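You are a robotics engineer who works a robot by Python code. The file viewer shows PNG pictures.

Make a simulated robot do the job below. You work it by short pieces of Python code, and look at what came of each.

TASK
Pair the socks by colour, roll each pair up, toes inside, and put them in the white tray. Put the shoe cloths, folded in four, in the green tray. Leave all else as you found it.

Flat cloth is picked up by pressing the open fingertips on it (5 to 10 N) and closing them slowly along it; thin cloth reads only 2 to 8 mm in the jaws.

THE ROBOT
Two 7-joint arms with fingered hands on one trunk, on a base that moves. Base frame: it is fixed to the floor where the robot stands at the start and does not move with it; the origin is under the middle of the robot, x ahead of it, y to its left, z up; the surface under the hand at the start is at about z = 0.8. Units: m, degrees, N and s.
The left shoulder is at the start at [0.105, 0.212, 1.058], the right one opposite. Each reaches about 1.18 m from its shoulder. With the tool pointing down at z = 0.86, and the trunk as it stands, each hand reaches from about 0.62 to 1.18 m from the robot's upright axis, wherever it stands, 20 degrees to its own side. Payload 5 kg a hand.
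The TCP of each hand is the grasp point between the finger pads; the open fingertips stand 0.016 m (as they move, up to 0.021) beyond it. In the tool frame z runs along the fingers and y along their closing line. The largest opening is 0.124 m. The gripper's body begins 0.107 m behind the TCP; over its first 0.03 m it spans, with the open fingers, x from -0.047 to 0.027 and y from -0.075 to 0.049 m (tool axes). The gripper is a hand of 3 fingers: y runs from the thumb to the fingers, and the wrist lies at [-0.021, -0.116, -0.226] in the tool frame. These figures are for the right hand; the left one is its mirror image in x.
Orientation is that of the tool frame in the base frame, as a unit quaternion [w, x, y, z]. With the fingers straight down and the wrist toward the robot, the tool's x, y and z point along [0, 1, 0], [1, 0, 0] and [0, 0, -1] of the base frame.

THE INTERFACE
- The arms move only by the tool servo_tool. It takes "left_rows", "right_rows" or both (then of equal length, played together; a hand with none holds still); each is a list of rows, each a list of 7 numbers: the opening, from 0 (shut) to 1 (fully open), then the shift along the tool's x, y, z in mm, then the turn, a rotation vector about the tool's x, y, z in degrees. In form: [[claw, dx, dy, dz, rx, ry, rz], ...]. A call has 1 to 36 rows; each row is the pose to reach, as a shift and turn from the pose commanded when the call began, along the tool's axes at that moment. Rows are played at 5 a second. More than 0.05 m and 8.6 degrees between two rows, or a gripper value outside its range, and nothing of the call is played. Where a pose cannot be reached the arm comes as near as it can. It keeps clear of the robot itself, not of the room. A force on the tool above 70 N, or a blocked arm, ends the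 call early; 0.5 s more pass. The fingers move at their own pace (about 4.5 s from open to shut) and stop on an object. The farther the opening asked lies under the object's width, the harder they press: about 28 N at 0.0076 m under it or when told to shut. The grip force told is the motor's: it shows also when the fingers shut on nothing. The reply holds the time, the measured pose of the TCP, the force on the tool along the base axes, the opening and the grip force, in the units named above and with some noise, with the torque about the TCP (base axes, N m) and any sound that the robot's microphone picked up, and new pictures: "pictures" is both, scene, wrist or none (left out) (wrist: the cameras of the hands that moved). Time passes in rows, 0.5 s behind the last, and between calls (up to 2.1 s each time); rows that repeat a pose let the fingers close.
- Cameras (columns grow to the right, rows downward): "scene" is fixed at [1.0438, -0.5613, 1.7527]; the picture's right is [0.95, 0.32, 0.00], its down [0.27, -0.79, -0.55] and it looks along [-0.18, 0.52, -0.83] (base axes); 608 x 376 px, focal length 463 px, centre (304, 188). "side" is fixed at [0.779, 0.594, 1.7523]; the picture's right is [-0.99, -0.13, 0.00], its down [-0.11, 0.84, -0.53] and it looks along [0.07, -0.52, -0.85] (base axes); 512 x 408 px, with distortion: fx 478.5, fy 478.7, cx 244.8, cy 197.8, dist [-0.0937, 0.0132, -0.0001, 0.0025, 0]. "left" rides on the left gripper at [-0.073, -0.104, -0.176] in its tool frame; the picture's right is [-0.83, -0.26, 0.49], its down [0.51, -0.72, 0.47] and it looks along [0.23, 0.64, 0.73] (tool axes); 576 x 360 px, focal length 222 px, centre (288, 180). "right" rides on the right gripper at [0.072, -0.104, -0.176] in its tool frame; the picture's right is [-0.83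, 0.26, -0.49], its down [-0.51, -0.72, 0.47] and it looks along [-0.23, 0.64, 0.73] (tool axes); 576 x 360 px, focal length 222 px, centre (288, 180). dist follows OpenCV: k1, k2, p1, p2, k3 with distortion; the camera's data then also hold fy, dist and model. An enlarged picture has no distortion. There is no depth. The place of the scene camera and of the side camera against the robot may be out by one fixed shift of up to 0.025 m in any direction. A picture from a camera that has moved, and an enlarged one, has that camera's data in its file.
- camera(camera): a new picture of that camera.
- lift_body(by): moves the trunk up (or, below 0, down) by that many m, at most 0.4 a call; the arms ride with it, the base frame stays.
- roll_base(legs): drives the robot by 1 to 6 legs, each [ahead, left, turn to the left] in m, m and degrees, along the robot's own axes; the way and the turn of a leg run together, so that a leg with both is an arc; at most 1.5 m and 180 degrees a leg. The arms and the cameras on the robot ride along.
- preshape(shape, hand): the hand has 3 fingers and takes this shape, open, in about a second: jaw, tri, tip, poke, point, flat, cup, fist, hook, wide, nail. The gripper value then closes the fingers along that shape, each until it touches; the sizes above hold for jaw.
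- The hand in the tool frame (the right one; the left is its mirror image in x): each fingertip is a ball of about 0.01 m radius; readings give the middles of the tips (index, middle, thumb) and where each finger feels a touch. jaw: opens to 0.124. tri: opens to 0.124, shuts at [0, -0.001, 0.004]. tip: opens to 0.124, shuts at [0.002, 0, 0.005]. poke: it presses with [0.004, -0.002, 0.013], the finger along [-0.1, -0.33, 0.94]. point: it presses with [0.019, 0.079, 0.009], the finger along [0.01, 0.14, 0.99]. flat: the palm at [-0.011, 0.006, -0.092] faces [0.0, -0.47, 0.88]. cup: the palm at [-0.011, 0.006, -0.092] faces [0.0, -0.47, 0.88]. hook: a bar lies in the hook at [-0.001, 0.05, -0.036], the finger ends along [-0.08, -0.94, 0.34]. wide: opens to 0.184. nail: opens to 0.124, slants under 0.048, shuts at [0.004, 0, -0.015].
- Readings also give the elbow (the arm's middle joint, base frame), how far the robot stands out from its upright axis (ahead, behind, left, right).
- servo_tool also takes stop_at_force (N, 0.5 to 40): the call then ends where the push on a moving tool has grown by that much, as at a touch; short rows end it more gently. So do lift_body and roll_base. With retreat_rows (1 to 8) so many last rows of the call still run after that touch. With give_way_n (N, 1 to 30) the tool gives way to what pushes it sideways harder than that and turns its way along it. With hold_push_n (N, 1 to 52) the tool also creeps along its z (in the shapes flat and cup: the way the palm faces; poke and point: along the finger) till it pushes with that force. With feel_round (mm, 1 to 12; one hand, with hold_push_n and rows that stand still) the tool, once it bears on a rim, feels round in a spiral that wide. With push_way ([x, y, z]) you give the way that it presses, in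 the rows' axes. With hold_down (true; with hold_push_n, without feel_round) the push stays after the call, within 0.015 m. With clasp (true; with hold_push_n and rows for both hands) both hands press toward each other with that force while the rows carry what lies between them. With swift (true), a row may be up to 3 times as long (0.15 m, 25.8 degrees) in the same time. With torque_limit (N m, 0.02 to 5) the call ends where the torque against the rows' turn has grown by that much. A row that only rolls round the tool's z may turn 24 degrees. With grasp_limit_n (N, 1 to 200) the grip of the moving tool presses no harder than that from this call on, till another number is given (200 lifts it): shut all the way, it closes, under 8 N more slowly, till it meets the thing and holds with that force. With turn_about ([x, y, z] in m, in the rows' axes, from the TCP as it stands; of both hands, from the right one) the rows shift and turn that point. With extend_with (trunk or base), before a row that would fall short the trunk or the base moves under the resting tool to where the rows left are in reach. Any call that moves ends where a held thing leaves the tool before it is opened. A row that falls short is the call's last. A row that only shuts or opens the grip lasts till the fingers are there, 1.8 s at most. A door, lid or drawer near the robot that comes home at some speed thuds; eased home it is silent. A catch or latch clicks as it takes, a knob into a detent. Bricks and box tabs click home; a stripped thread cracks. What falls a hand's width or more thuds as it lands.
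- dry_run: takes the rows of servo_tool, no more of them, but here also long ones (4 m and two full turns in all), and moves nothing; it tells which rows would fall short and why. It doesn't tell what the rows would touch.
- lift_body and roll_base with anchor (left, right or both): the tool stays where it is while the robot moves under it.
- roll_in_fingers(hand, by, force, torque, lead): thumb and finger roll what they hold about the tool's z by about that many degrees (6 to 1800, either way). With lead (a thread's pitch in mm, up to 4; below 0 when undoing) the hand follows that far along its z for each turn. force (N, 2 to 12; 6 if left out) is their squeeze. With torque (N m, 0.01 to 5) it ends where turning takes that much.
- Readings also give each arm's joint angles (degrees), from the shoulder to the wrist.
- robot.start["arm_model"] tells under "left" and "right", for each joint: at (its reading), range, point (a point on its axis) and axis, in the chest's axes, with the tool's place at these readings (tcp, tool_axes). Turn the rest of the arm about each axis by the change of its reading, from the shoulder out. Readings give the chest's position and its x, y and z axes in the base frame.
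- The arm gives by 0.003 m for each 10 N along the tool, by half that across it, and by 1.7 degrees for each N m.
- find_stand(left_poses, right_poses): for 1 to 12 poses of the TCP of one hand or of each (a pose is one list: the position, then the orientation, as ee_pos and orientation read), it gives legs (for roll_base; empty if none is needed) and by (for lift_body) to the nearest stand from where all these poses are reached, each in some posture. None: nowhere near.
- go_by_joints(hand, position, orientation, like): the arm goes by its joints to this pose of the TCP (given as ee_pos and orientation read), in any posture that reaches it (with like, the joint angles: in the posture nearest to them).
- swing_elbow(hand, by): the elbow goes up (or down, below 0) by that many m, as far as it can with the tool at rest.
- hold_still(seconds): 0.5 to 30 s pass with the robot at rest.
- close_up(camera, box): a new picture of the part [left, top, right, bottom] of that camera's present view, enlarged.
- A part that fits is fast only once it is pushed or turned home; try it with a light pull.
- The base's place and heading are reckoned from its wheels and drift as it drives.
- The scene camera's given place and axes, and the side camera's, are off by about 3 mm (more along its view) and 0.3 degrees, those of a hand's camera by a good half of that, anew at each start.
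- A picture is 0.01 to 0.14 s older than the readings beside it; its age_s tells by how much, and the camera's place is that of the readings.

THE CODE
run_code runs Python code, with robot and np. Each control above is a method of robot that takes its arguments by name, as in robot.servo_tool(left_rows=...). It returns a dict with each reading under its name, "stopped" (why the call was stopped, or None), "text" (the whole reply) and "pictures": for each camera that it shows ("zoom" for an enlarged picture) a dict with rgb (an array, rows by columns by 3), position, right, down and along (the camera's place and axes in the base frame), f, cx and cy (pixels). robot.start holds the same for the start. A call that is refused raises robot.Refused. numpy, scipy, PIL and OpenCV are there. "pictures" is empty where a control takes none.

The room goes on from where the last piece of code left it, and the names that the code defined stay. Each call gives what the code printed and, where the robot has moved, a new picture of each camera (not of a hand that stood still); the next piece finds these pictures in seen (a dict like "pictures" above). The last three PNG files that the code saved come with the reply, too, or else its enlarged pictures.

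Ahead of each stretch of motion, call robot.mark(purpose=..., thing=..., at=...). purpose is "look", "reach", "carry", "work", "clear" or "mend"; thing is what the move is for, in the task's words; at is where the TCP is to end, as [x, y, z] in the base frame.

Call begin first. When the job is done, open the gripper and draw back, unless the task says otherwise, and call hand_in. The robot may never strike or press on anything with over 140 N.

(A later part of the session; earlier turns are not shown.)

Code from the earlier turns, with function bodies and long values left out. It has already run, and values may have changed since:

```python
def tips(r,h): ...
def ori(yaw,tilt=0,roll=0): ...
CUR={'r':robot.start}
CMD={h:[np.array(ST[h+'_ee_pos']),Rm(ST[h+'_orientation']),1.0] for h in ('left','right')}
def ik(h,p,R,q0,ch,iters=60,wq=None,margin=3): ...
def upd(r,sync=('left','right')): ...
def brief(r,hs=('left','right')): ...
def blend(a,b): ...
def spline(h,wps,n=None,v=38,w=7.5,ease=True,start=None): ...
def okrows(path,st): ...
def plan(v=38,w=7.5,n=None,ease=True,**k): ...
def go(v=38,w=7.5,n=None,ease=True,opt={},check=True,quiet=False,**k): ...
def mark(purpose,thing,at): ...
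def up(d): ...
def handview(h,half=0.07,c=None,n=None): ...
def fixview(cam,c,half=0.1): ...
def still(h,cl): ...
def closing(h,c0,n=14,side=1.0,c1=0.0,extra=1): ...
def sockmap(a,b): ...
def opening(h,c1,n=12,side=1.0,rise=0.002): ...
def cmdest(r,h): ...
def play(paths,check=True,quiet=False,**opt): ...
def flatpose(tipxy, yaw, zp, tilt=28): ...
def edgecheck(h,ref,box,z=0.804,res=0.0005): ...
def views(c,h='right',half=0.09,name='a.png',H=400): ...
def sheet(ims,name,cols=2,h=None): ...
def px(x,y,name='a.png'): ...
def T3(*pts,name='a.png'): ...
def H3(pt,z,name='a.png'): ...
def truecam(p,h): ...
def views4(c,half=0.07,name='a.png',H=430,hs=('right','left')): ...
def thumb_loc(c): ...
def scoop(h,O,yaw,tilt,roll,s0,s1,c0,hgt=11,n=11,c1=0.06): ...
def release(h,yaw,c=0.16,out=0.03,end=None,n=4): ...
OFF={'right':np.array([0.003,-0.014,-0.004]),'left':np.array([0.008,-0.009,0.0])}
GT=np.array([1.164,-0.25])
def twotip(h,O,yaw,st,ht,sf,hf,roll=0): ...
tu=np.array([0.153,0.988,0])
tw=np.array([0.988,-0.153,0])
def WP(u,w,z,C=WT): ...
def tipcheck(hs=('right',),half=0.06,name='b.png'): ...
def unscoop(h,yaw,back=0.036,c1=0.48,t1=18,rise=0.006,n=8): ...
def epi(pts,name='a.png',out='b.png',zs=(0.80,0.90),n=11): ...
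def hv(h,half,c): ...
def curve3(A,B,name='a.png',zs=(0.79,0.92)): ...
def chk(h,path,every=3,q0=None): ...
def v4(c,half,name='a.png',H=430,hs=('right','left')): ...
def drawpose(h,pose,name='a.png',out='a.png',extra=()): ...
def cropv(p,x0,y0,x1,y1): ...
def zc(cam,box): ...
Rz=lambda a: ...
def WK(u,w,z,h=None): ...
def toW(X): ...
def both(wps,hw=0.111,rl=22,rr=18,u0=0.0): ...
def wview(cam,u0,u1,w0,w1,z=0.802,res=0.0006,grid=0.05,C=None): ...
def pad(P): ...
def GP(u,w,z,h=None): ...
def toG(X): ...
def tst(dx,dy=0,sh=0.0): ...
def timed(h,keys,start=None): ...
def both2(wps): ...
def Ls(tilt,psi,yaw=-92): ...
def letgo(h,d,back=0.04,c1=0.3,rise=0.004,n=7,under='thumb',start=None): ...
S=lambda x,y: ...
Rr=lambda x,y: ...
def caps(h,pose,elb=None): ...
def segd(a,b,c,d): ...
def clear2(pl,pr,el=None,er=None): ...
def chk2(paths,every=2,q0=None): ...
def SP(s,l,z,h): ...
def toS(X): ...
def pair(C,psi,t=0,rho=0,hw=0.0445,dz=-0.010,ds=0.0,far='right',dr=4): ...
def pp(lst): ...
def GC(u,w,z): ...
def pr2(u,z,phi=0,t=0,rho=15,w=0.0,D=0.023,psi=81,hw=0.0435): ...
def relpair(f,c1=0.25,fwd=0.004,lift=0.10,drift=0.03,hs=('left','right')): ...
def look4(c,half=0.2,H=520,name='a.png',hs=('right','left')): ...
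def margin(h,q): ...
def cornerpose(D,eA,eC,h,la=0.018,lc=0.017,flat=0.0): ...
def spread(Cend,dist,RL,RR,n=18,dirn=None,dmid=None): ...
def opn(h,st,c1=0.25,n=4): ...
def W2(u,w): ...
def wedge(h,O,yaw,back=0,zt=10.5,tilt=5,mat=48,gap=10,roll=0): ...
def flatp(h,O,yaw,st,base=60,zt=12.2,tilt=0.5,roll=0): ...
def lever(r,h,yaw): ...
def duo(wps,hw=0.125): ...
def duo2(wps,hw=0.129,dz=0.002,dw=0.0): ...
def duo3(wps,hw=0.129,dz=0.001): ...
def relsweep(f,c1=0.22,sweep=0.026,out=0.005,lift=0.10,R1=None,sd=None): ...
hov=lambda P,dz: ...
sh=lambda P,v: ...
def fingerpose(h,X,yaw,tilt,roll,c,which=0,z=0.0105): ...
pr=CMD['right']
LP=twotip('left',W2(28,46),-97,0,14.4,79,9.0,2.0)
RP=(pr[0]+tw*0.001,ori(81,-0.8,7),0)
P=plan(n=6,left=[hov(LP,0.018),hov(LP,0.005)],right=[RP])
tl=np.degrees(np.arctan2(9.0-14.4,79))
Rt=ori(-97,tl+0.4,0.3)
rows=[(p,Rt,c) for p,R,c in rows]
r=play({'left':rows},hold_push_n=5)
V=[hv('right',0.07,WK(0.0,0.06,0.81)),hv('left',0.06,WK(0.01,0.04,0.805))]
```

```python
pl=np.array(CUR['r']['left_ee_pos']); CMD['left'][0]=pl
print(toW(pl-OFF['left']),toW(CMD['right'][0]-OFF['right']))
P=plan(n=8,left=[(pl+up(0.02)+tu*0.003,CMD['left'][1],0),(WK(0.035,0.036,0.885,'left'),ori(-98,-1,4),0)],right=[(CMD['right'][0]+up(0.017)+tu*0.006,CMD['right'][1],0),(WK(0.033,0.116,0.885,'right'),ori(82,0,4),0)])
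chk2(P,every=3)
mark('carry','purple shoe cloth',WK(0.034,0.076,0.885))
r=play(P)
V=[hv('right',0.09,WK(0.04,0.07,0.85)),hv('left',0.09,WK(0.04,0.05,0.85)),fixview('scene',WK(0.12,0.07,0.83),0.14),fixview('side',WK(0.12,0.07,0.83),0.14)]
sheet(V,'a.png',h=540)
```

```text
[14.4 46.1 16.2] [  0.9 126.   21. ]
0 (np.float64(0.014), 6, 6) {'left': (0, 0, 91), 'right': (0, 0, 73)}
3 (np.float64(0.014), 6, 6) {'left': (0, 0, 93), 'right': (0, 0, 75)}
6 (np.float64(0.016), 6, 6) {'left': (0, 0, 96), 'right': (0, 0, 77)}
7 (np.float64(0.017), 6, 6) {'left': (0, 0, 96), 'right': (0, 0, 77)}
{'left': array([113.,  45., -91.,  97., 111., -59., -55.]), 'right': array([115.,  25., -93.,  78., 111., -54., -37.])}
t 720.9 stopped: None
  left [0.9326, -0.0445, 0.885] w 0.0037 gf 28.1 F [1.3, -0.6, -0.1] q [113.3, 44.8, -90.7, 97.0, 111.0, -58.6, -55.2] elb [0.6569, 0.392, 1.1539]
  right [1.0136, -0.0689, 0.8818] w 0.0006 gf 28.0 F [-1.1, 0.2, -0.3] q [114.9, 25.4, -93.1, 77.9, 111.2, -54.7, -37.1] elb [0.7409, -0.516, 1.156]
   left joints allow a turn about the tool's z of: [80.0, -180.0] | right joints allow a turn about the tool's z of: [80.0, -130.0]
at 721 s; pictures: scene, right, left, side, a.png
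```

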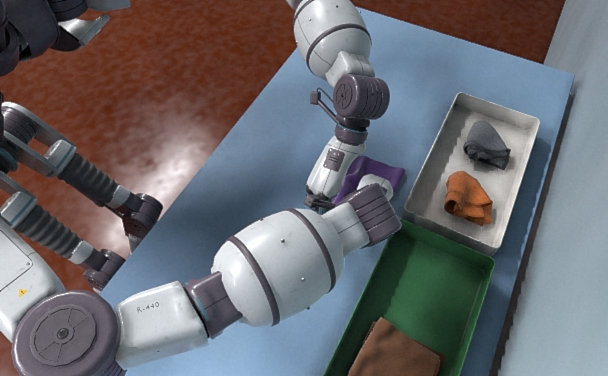

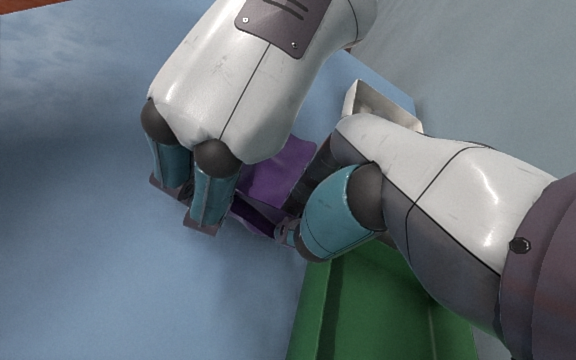

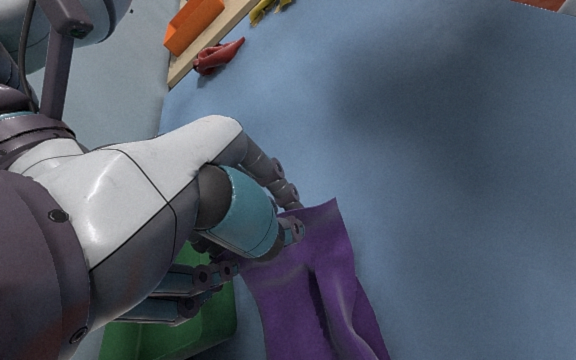

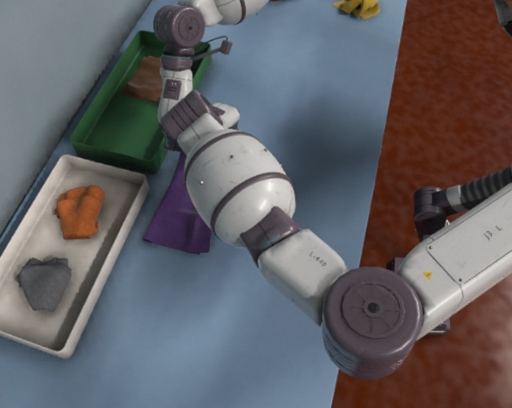

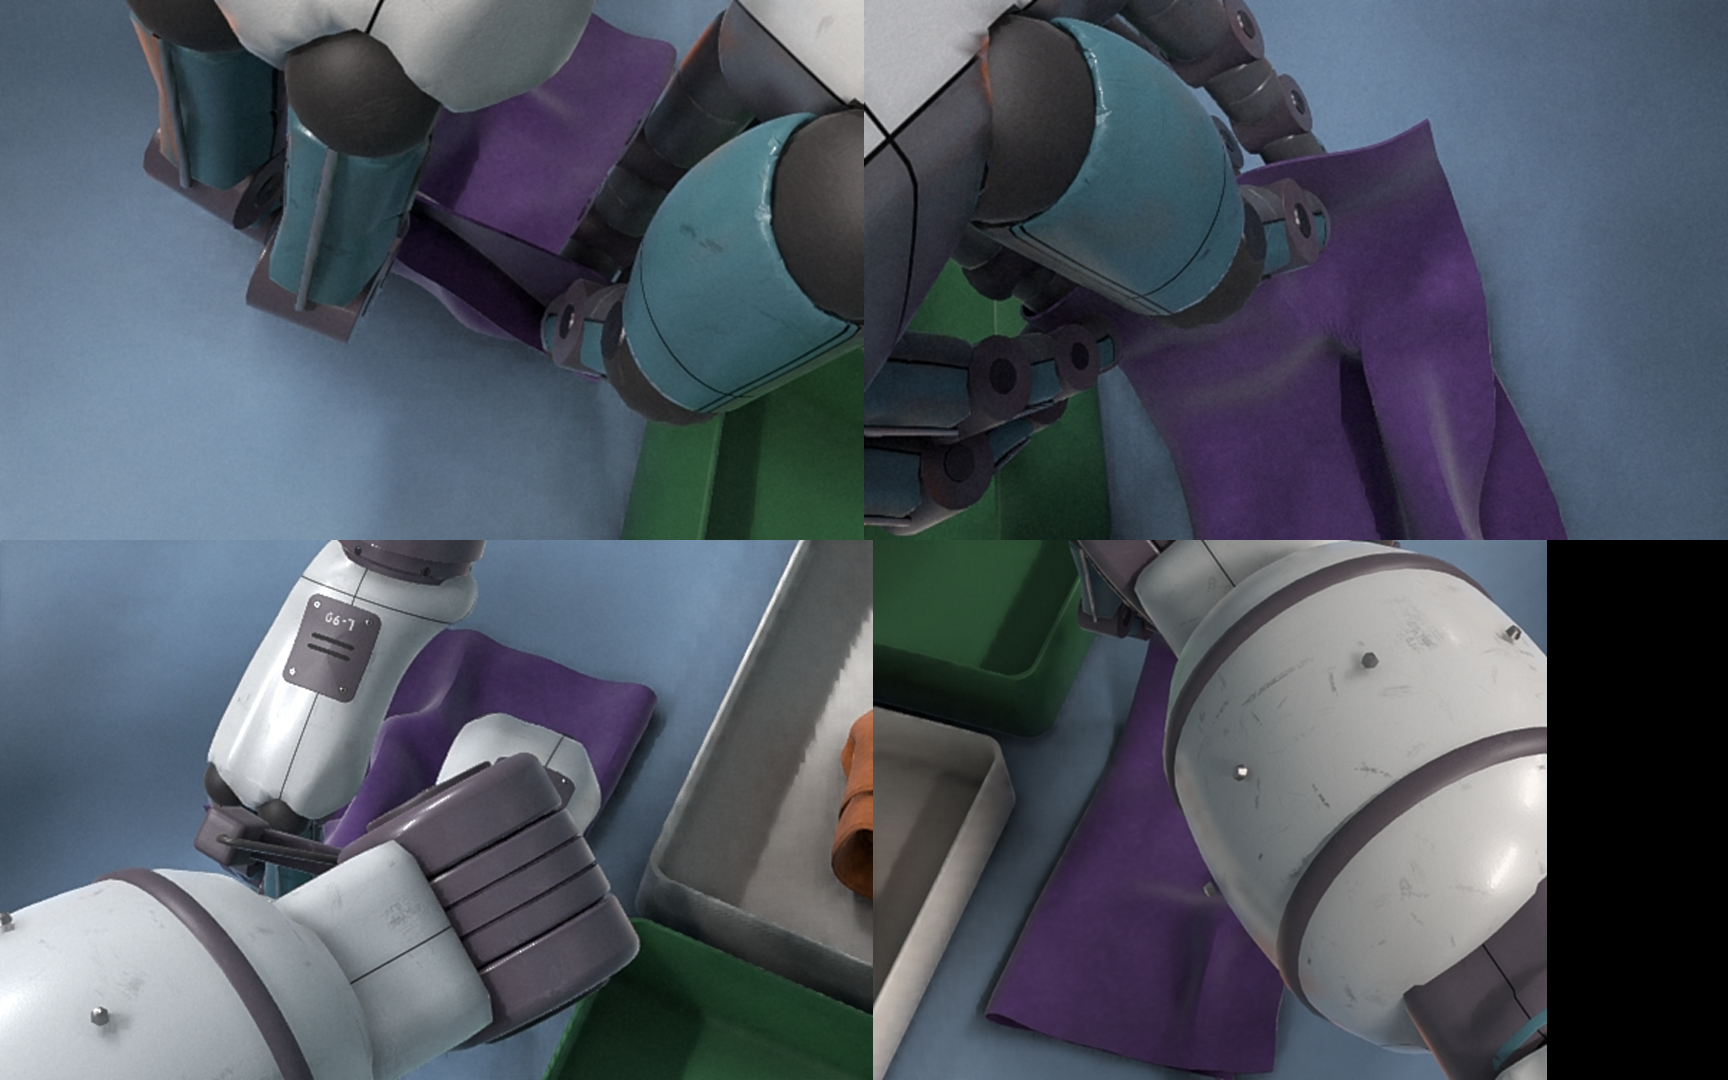

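```python
def pr3(C,t=0,rho=0,dz=0.0,ds=0.0,psi=82,hw=0.038,dr=13): return pair(C,psi,t,rho,hw=hw,dz=dz,ds=ds,dr=dr)
W=[pr3(WK(0.075,0.08,0.96)),pr3(WK(0.125,0.09,1.06),rho=2),pr3(WK(0.11,0.11,1.135),rho=4),pr3(WK(0.05,0.15,1.16),rho=6)]
P=plan(v=26,**pp(W)); print(len(P['left'])); q=chk2(P,every=3)
W2_=[pr3(GC(0.06,-0.04,1.16),rho=8),pr3(GC(0.02,0.008,1.12),rho=10),pr3(GC(0.06,0.008,1.04),rho=12),pr3(GC(0.19,0.008,0.955),rho=16),pr3(GC(0.165,0.008,0.917),rho=15),pr3(GC(0.11,0.008,0.89),rho=13),pr3(GC(0.05,0.008,0.84),rho=9)]
chk2({h:[w[h] for w in W2_] for h in ('left','right')},every=1,q0=q)
```

```text
16
0 (np.float64(0.017), 6, 6) {'left': (0, 0, 97), 'right': (0, 0, 77)}
3 (np.float64(0.022), 6, 6) {'left': (0, 0, 97), 'right': (0, 0, 74)}
6 (np.float64(0.023), 6, 6) {'left': (0, 0, 95), 'right': (0, 0, 69)}
9 (np.float64(0.024), 6, 6) {'left': (0, 0, 92), 'right': (0, 0, 65)}
12 (np.float64(0.024), 6, 6) {'left': (0, 0, 88), 'right': (0, 0, 61)}
15 (np.float64(0.024), 6, 6) {'left': (0, 0, 84), 'right': (0, 0, 59)}
{'left': array([130.,  40., -82.,  85., 119., -73., -56.]), 'right': array([131.,  17., -86.,  59., 119., -73., -40.])}
0 (np.float64(0.024), 6, 6) {'left': (0, 0, 66), 'right': (0, 0, 38)}
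1 (np.float64(0.024), 6, 6) {'left': (0, 0, 57), 'right': (0, 0, 20)}
2 (np.float64(0.023), 6, 6) {'left': (0, 0, 62), 'right': (0, 0, 29)}
3 (np.float64(0.023), 6, 6) {'left': (0, 0, 65), 'right': (1, 0, 8)}
4 (np.float64(0.023), 6, 6) {'left': (0, 0, 64), 'right': (0, 0, 13)}
5 (np.float64(0.023), 6, 6) {'left': (0, 0, 63), 'right': (0, 0, 22)}
6 (np.float64(0.024), 6, 6) {'left': (0, 0, 57), 'right': (1, 0, 8)}
{'left': array([110.,  17., -87.,  57., 111., -55., -74.]), 'right': array([111.,   3., -83.,   9., 119., -73., -85.])}
at 721 s; pictures: none, as the robot has not moved
```

```python
mark('carry','purple shoe cloth',WK(0.05,0.15,1.16))
r=play(P)
V=[hv('right',0.2,WK(0.05,0.13,1.0)),hv('left',0.2,WK(0.05,0.13,1.0)),fixview('scene',WK(0.05,0.14,1.0),0.17),fixview('side',WK(0.05,0.14,1.0),0.17)]
sheet(V,'a.png',h=540)
```

```text
t 725.2 stopped: None
  left [1.0102, -0.0423, 1.1635] w 0.0028 gf 27.6 F [1.0, -0.1, -0.5] q [129.3, 39.8, -81.3, 84.9, 118.2, -73.2, -56.1] elb [0.679, 0.3601, 1.2691]
  right [1.0873, -0.0619, 1.1573] w 0.0006 gf 27.9 F [-0.7, 0.2, -0.4] q [130.5, 17.1, -85.0, 59.3, 118.1, -73.1, -39.8] elb [0.7539, -0.449, 1.2878]
   left joints allow a turn about the tool's z of: [90.0, -170.0] | right joints allow a turn about the tool's z of: [80.0, -40.0]
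at 726 s; pictures: scene, right, left, side, a.png
```

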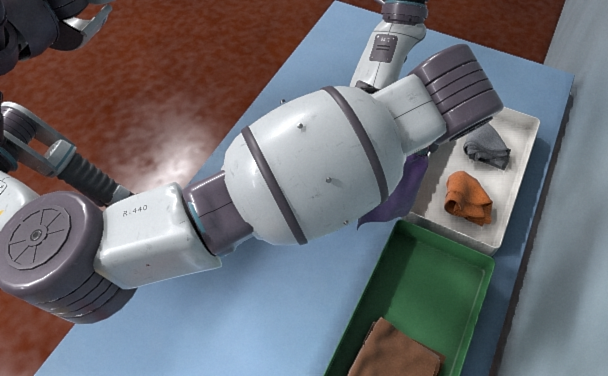

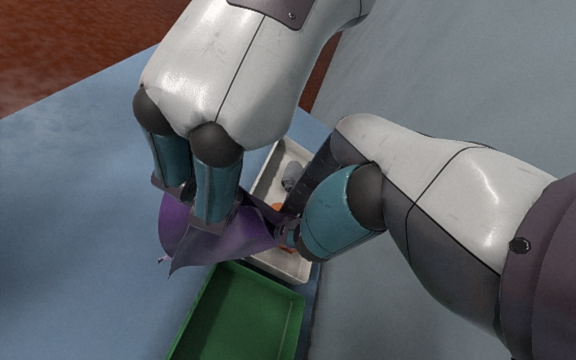

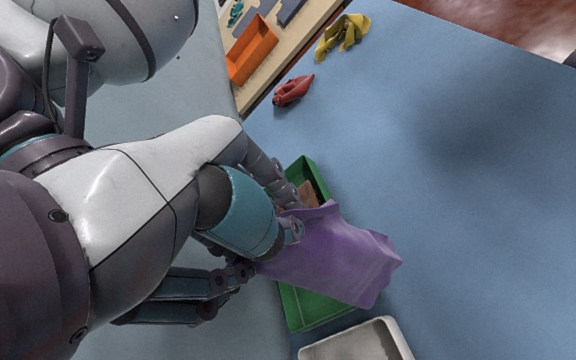

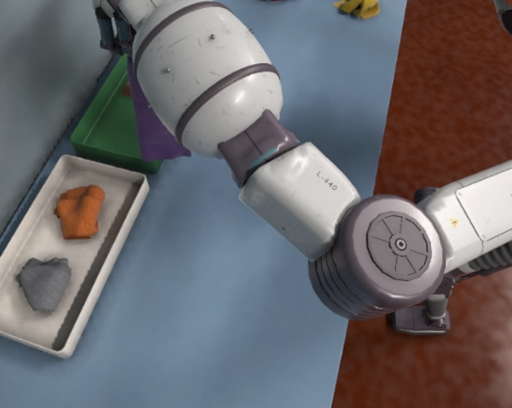

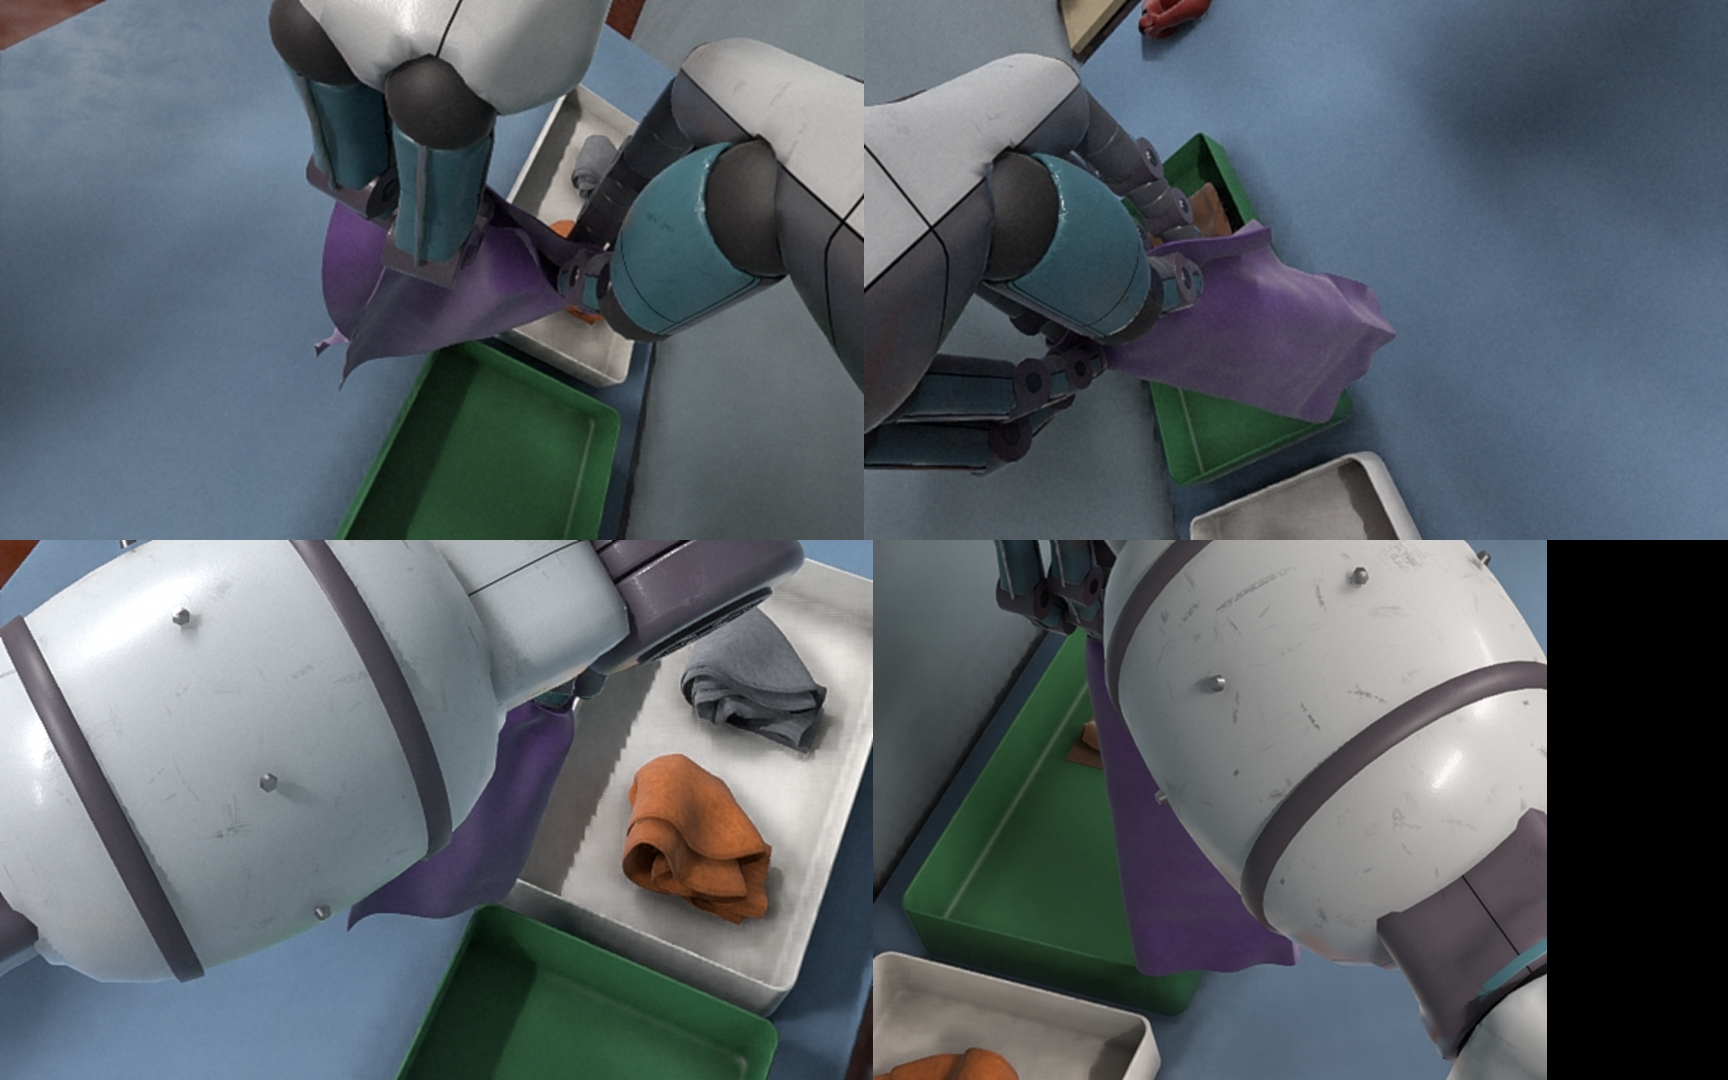

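```python
for nm,pts in [('top c',((316,347),(1298,965),(1396,335))),('top c2',((316,352),(1396,335))),('bot c',((339,389),(348,930),(1337,275))),('bot c2',((339,389),(348,930))),('loop',((1145,975),(1330,421))),('loop2',((1145,975),(512,893)))]:
    X,e=T3(*pts); print(nm,toW(X),e)
print(toW(CMD['left'][0]-OFF['left']),toW(CMD['right'][0]-OFF['right']))
```

```text
top c [40.2 96.7 41.1] [0.0143 0.0063 0.0083]
top c2 [37.1 95.8 29.2] [0.0112 0.0112]
bot c [ -3.4 113.2 107.7] [0.0091 0.0014 0.0077]
bot c2 [ -0.4 116.4 104.1] [0.0051 0.0051]
loop [ 90.3 199.4  52.5] [0.0025 0.0025]
loop2 [ 98.9 196.7  66.7] [0.0011 0.0011]
[ 49.4 111.9 360.5] [ 51.4 187.6 360.3]
at 726 s; pictures: none, as the robot has not moved
```

```python
c=WK(0.05,0.14,0.90)
V=[hv('right',0.12,c),hv('left',0.12,c),fixview('scene',c,0.11),fixview('side',c,0.11)]
sheet(V,'a.png',h=540)
```

```text
at 728 s; pictures: a.png
```

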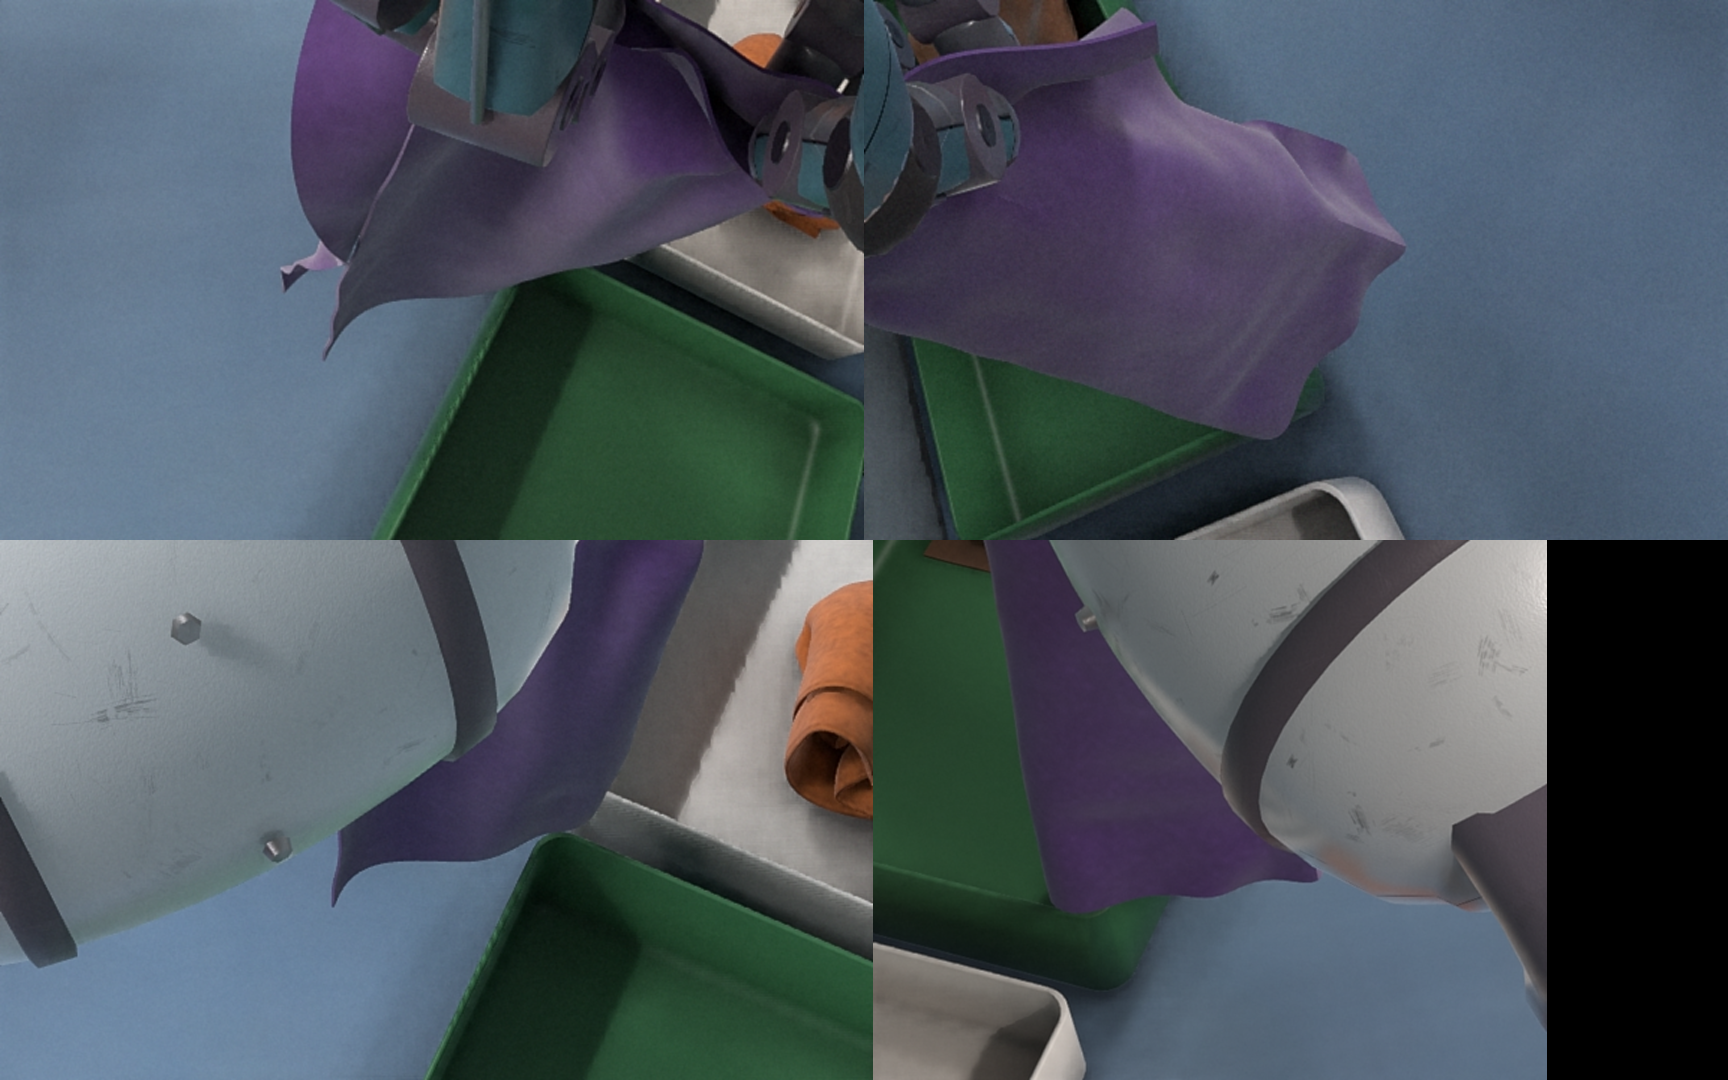

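```python
for nm,pts in [('top c',((1316,880),(1405,247))),('top c R',((283,270),(1405,247))),('top c R2',((285,291),(1350,150))),('top c R3',((283,270),(1316,880))),('bot c',((324,359),(333,906))),('loop',((1070,912),(1275,438))),('loop2',((1070,912),(590,820)))]:
    X,e=T3(*pts); print(nm,toW(X),e)
for pt in [(1316,880),(1070,912),(1200,897),(333,906),(480,860),(590,820),(1405,247),(1275,438),(1350,150),(324,359),(285,291)]: print(pt,toW(H3(pt,0.89)))
```

```text
top c [55.4 96.5 78.3] [0.0012 0.0012]
top c R [42.3 93.8 49.7] [0.0124 0.0124]
top c R2 [ 17.8  91.7 104.8] [0.0013 0.0013]
top c R3 [37.7 93.3 58.6] [0.0098 0.0098]
bot c [  5.7 118.7  73.3] [0.0019 0.0019]
loop [101.9 188.1  81.1] [0.0015 0.0015]
loop2 [ 94.3 194.   67.9] [0.0016 0.0016]
(1316, 880) [63.2 91.4 90. ]
(1070, 912) [107.8 182.4  90. ]
(1200, 897) [ 85.2 134.1  90. ]
(333, 906) [ -3.9 119.2  90. ]
(480, 860) [ 42.8 163.5  90. ]
(590, 820) [ 81.  196.5  90. ]
(1405, 247) [58.3 95.2 90. ]
(1275, 438) [102.8 185.8  90. ]
(1350, 150) [12.3 93.9 90. ]
(324, 359) [  4.2 120.5  90. ]
(285, 291) [20.9 92.1 90. ]
at 728 s; pictures: none, as the robot has not moved
```

```python
W=[pr3(GC(0.09,-0.075,1.168),rho=8,psi=72),pr3(GC(0.025,-0.012,1.158),rho=10,psi=60),pr3(GC(0.012,-0.003,1.125),rho=10,psi=58)]
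P=plan(v=20,**pp(W)); print(len(P['left'])); q=chk2(P,every=3)
W2_=[pr3(GC(0.02,-0.003,1.085),rho=11,psi=60),pr3(GC(0.06,-0.003,1.045),rho=12,psi=70),pr3(GC(0.125,-0.003,0.995),rho=14,psi=80),pr3(GC(0.185,-0.003,0.955),rho=16),pr3(GC(0.16,-0.003,0.917),rho=15),pr3(GC(0.11,-0.003,0.89),rho=13),pr3(GC(0.05,-0.003,0.84),rho=10)]
chk2({h:[w[h] for w in W2_] for h in ('left','right')},every=1,q0=q)
```

```text
15
0 (np.float64(0.023), 6, 6) {'left': (0, 0, 84), 'right': (0, 0, 59)}
3 (np.float64(0.023), 6, 6) {'left': (0, 0, 77), 'right': (0, 0, 58)}
6 (np.float64(0.022), 6, 6) {'left': (0, 0, 68), 'right': (0, 0, 55)}
9 (np.float64(0.021), 6, 6) {'left': (0, 0, 53), 'right': (0, 0, 52)}
12 (np.float64(0.023), 6, 6) {'left': (0, 0, 42), 'right': (0, 0, 51)}
14 (np.float64(0.024), 6, 6) {'left': (0, 0, 42), 'right': (0, 0, 52)}
{'left': array([126.,   9., -79.,  42., 122., -86., -92.]), 'right': array([130.,  26., -89.,  53., 111., -66., -35.])}
0 (np.float64(0.024), 6, 6) {'left': (0, 0, 47), 'right': (0, 0, 54)}
1 (np.float64(0.023), 6, 6) {'left': (0, 0, 58), 'right': (0, 0, 47)}
2 (np.float64(0.023), 6, 6) {'left': (0, 0, 66), 'right': (0, 0, 35)}
3 (np.float64(0.023), 6, 6) {'left': (0, 0, 67), 'right': (0, 0, 26)}
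4 (np.float64(0.023), 6, 6) {'left': (0, 0, 67), 'right': (0, 0, 27)}
5 (np.float64(0.023), 6, 6) {'left': (0, 0, 65), 'right': (0, 0, 30)}
6 (np.float64(0.024), 6, 6) {'left': (0, 0, 61), 'right': (0, 0, 27)}
{'left': array([109.,  19., -88.,  61., 110., -53., -72.]), 'right': array([110.,  11., -84.,  27., 117., -68., -77.])}
at 728 s; pictures: none, as the robot has not moved
```

```python
mark('carry','purple shoe cloth',GC(0.012,-0.003,1.125))
r=play(P)
c=GC(0.01,-0.01,0.85)
V=[hv('right',0.13,c),hv('left',0.13,c),fixview('scene',c,0.12),fixview('side',c,0.12)]
sheet(V,'a.png',h=540)
```

```text
t 731.2 stopped: None
  left [1.1267, -0.2046, 1.1277] w 0.0028 gf 27.9 F [1.3, -1.1, -0.4] q [126.7, 9.1, -79.6, 42.0, 122.5, -86.1, -91.3] elb [0.769, 0.1209, 1.258]
  right [1.1928, -0.2545, 1.1224] w 0.0003 gf 28.3 F [-1.0, 0.7, 0.0] q [130.6, 26.3, -90.6, 52.9, 112.2, -65.6, -34.9] elb [0.7331, -0.522, 1.2779]
   left joints allow a turn about the tool's z of: [20.0, -180.0] | right joints allow a turn about the tool's z of: [80.0, -30.0]
at 732 s; pictures: scene, right, left, side, a.png
```

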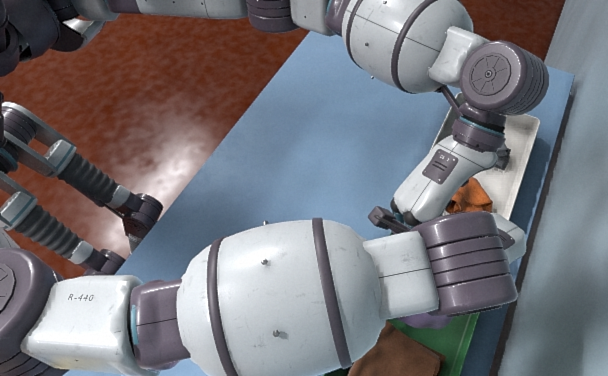

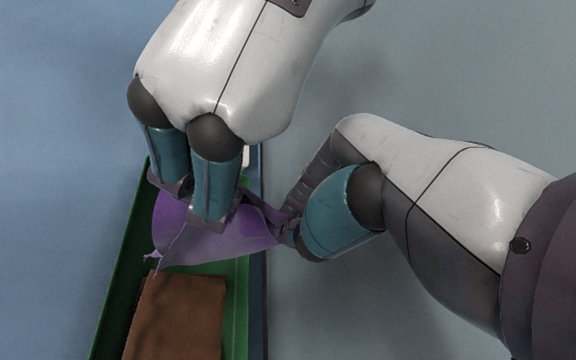

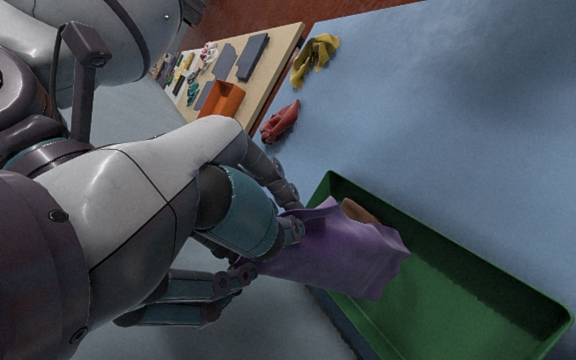

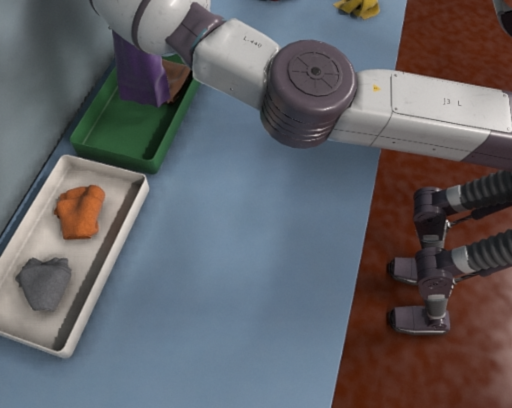

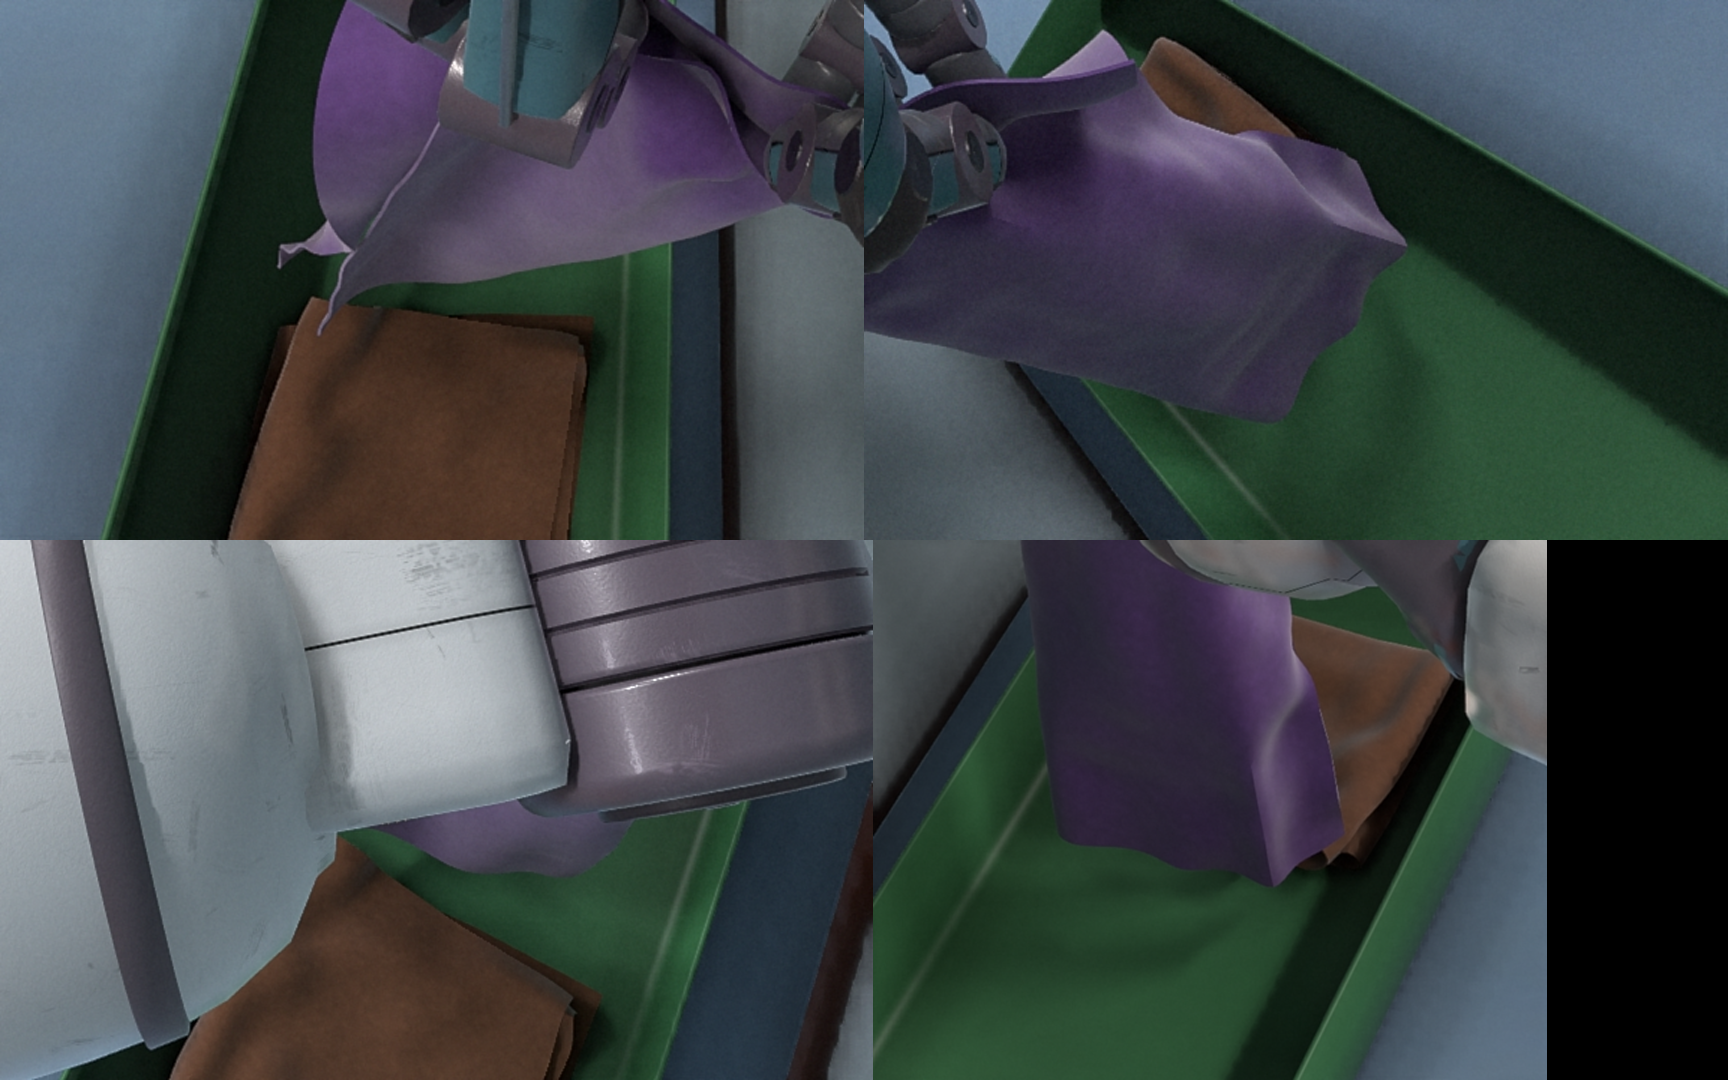

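```python
for nm,pts in [('kink',((1273,886),(1405,247))),('loop',((1068,840),(1280,421))),('topc',((1343,835),(279,267))),('topc',((1343,835),(1350,155)))]:
    X,e=T3(*pts); print(nm,toG(X),e)
print(toG(H3((319,335),0.84)),toG(H3((313,297),0.815)),toG(H3((592,317),0.807)))
```

```text
kink [ 40.7 -50.2  46.6] [0.0002 0.0002]
loop [41.1 51.  45.9] [0.0003 0.0003]
topc [  8.6 -72.9  54.1] [0. 0.]
topc [ -1.5 -68.9  43.7] [0.0015 0.0015]
[-17.4 -51.1  40. ] [  2.  -54.9  15. ] [-6.5 85.7  7. ]
at 732 s; pictures: none, as the robot has not moved
```

```python
k=dict(hw=0.0365,dr=14)
W=[pr3(GC(0.002,-0.009,1.097),rho=10,psi=58,**k),pr3(GC(0.010,-0.006,1.072),rho=11,psi=61,**k),pr3(GC(0.056,0.002,1.035),rho=13,psi=72,**k),pr3(GC(0.125,0.003,0.99),rho=15,psi=80,**k),pr3(GC(0.193,0.002,0.95),rho=17,psi=81,**k)]
P=plan(v=20,w=5,**pp(W)); print(len(P['left'])); q=chk2(P,every=3)
mark('work','purple shoe cloth',GC(0.193,0.002,0.95))
r=play(P)
c=GC(0.08,-0.01,0.83)
V=[hv('right',0.15,c),hv('left',0.15,c),fixview('scene',c,0.14),fixview('side',c,0.14)]
sheet(V,'a.png',h=540)
```

```text
17
0 (np.float64(0.023), 6, 6) {'left': (0, 0, 42), 'right': (0, 0, 53)}
3 (np.float64(0.022), 6, 6) {'left': (0, 0, 49), 'right': (0, 0, 55)}
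6 (np.float64(0.023), 6, 6) {'left': (0, 0, 59), 'right': (0, 0, 46)}
9 (np.float64(0.023), 6, 6) {'left': (0, 0, 64), 'right': (0, 0, 39)}
12 (np.float64(0.023), 6, 6) {'left': (0, 0, 66), 'right': (0, 0, 32)}
15 (np.float64(0.022), 6, 6) {'left': (0, 0, 66), 'right': (0, 0, 25)}
16 (np.float64(0.022), 6, 6) {'left': (0, 0, 66), 'right': (0, 0, 24)}
{'left': array([115.,  32., -84.,  67., 113., -58., -81.]), 'right': array([118.,   1., -87.,  25., 115., -63., -68.])}
t 735.8 stopped: None
  left [1.1558, -0.0409, 0.9527] w 0.0028 gf 27.9 F [1.7, -0.3, -0.4] q [114.5, 32.0, -83.5, 66.8, 112.4, -57.7, -80.4] elb [0.7182, 0.304, 1.1611]
  right [1.2303, -0.063, 0.9466] w 0.0003 gf 27.6 F [-1.2, 0.1, 0.0] q [117.6, 1.3, -86.1, 24.7, 114.6, -63.1, -68.5] elb [0.774, -0.318, 1.1799]
   left joints allow a turn about the tool's z of: [100.0, -40.0] | right joints allow a turn about the tool's z of: [80.0, 0.0]
at 736 s; pictures: scene, right, left, side, a.png
```

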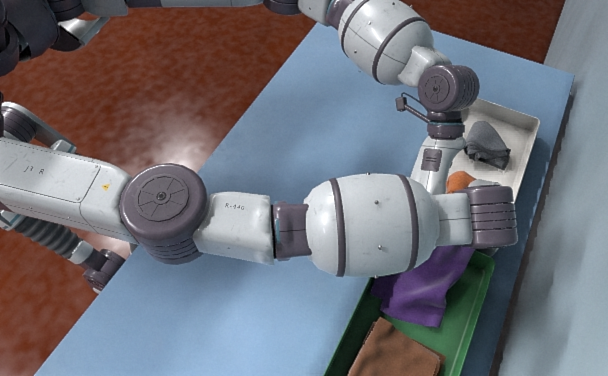

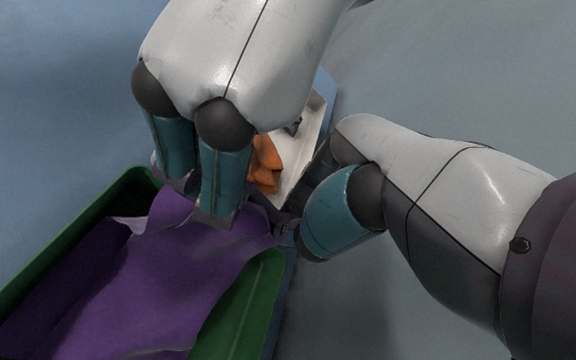

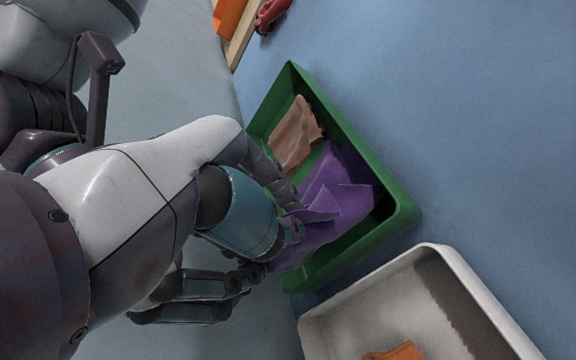

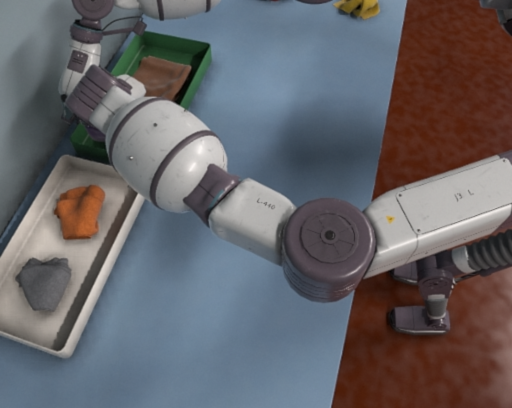

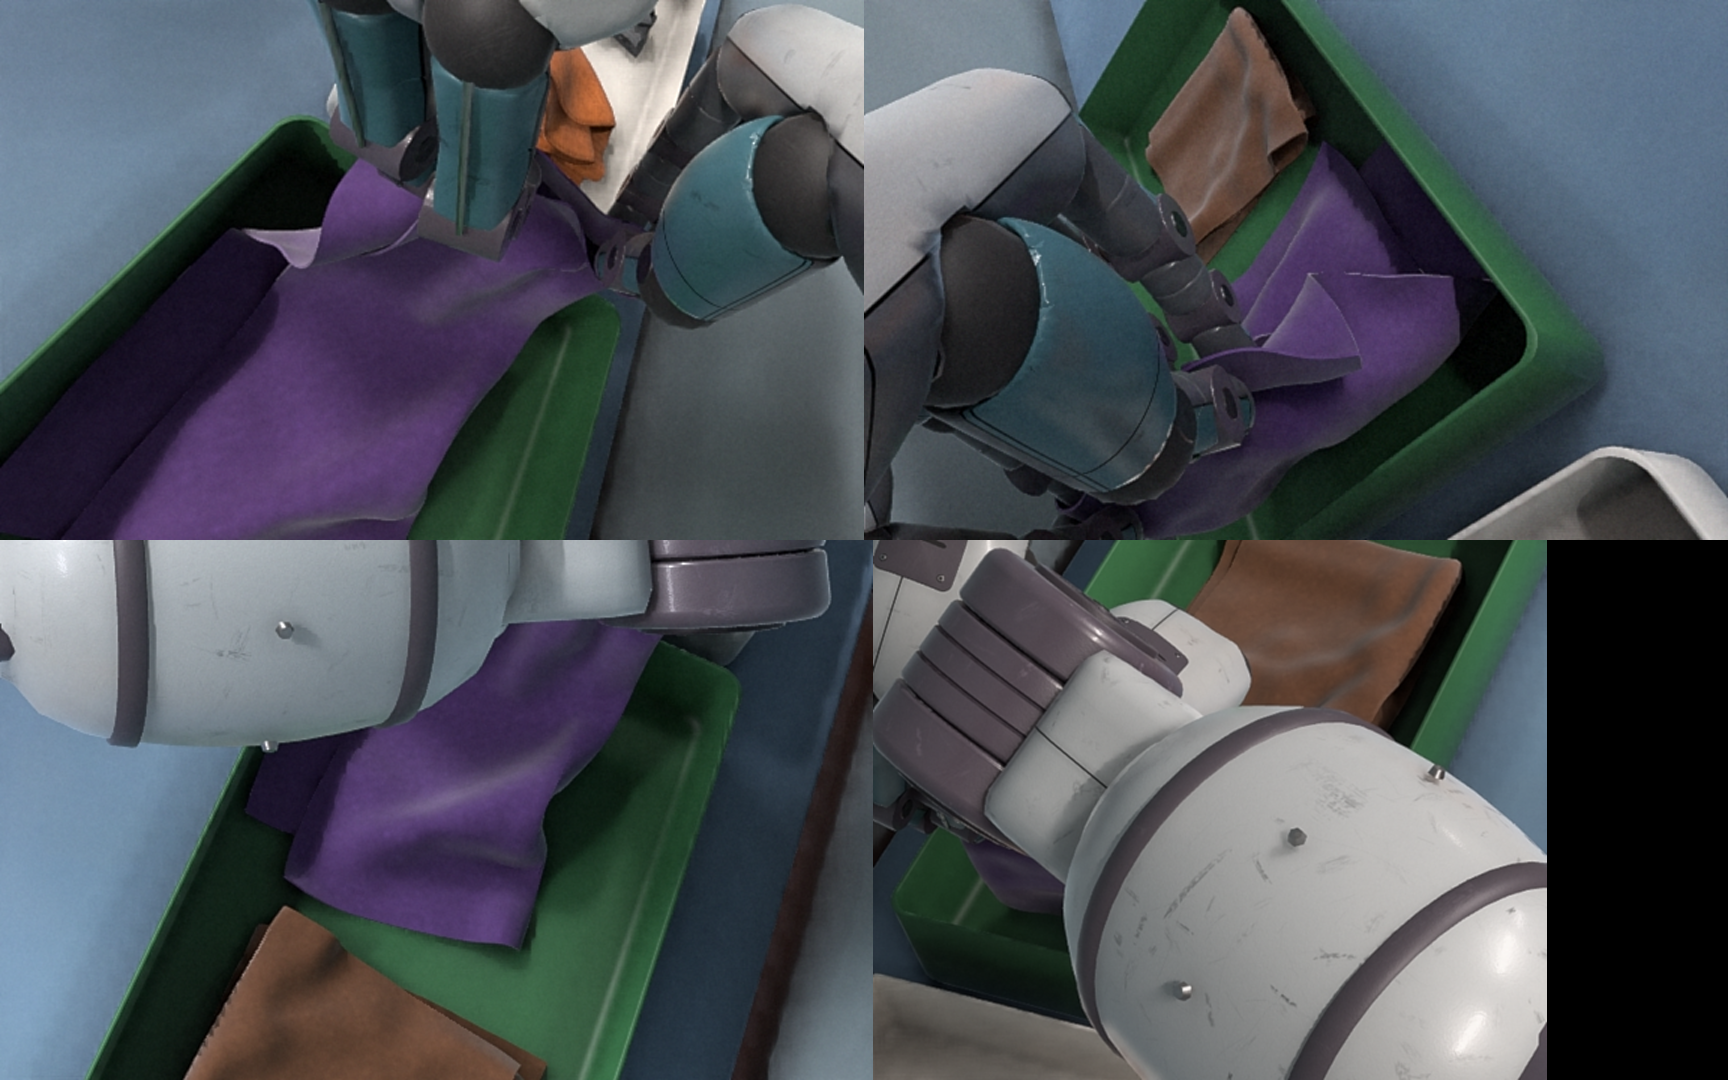

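```python
ims=[wview(c,-0.05,0.22,-0.13,0.12,res=0.0004,z=0.808,C=GT) for c in ('scene','right','left')]
sheet(ims,'b.png',h=560,cols=3)
for pts in [((285,878),(1326,143)),((247,812),(1384,148))]:
    X,e=T3(*pts); print(toG(X),e)
print(toG(H3((520,949),0.812)))
```

```text
[ 16.2 -62.6  16.6] [0.0039 0.0039]
[ 44.4 -90.3   8.6] [0.0081 0.0081]
[37.4 53.2 12. ]
at 736 s; pictures: b.png
```

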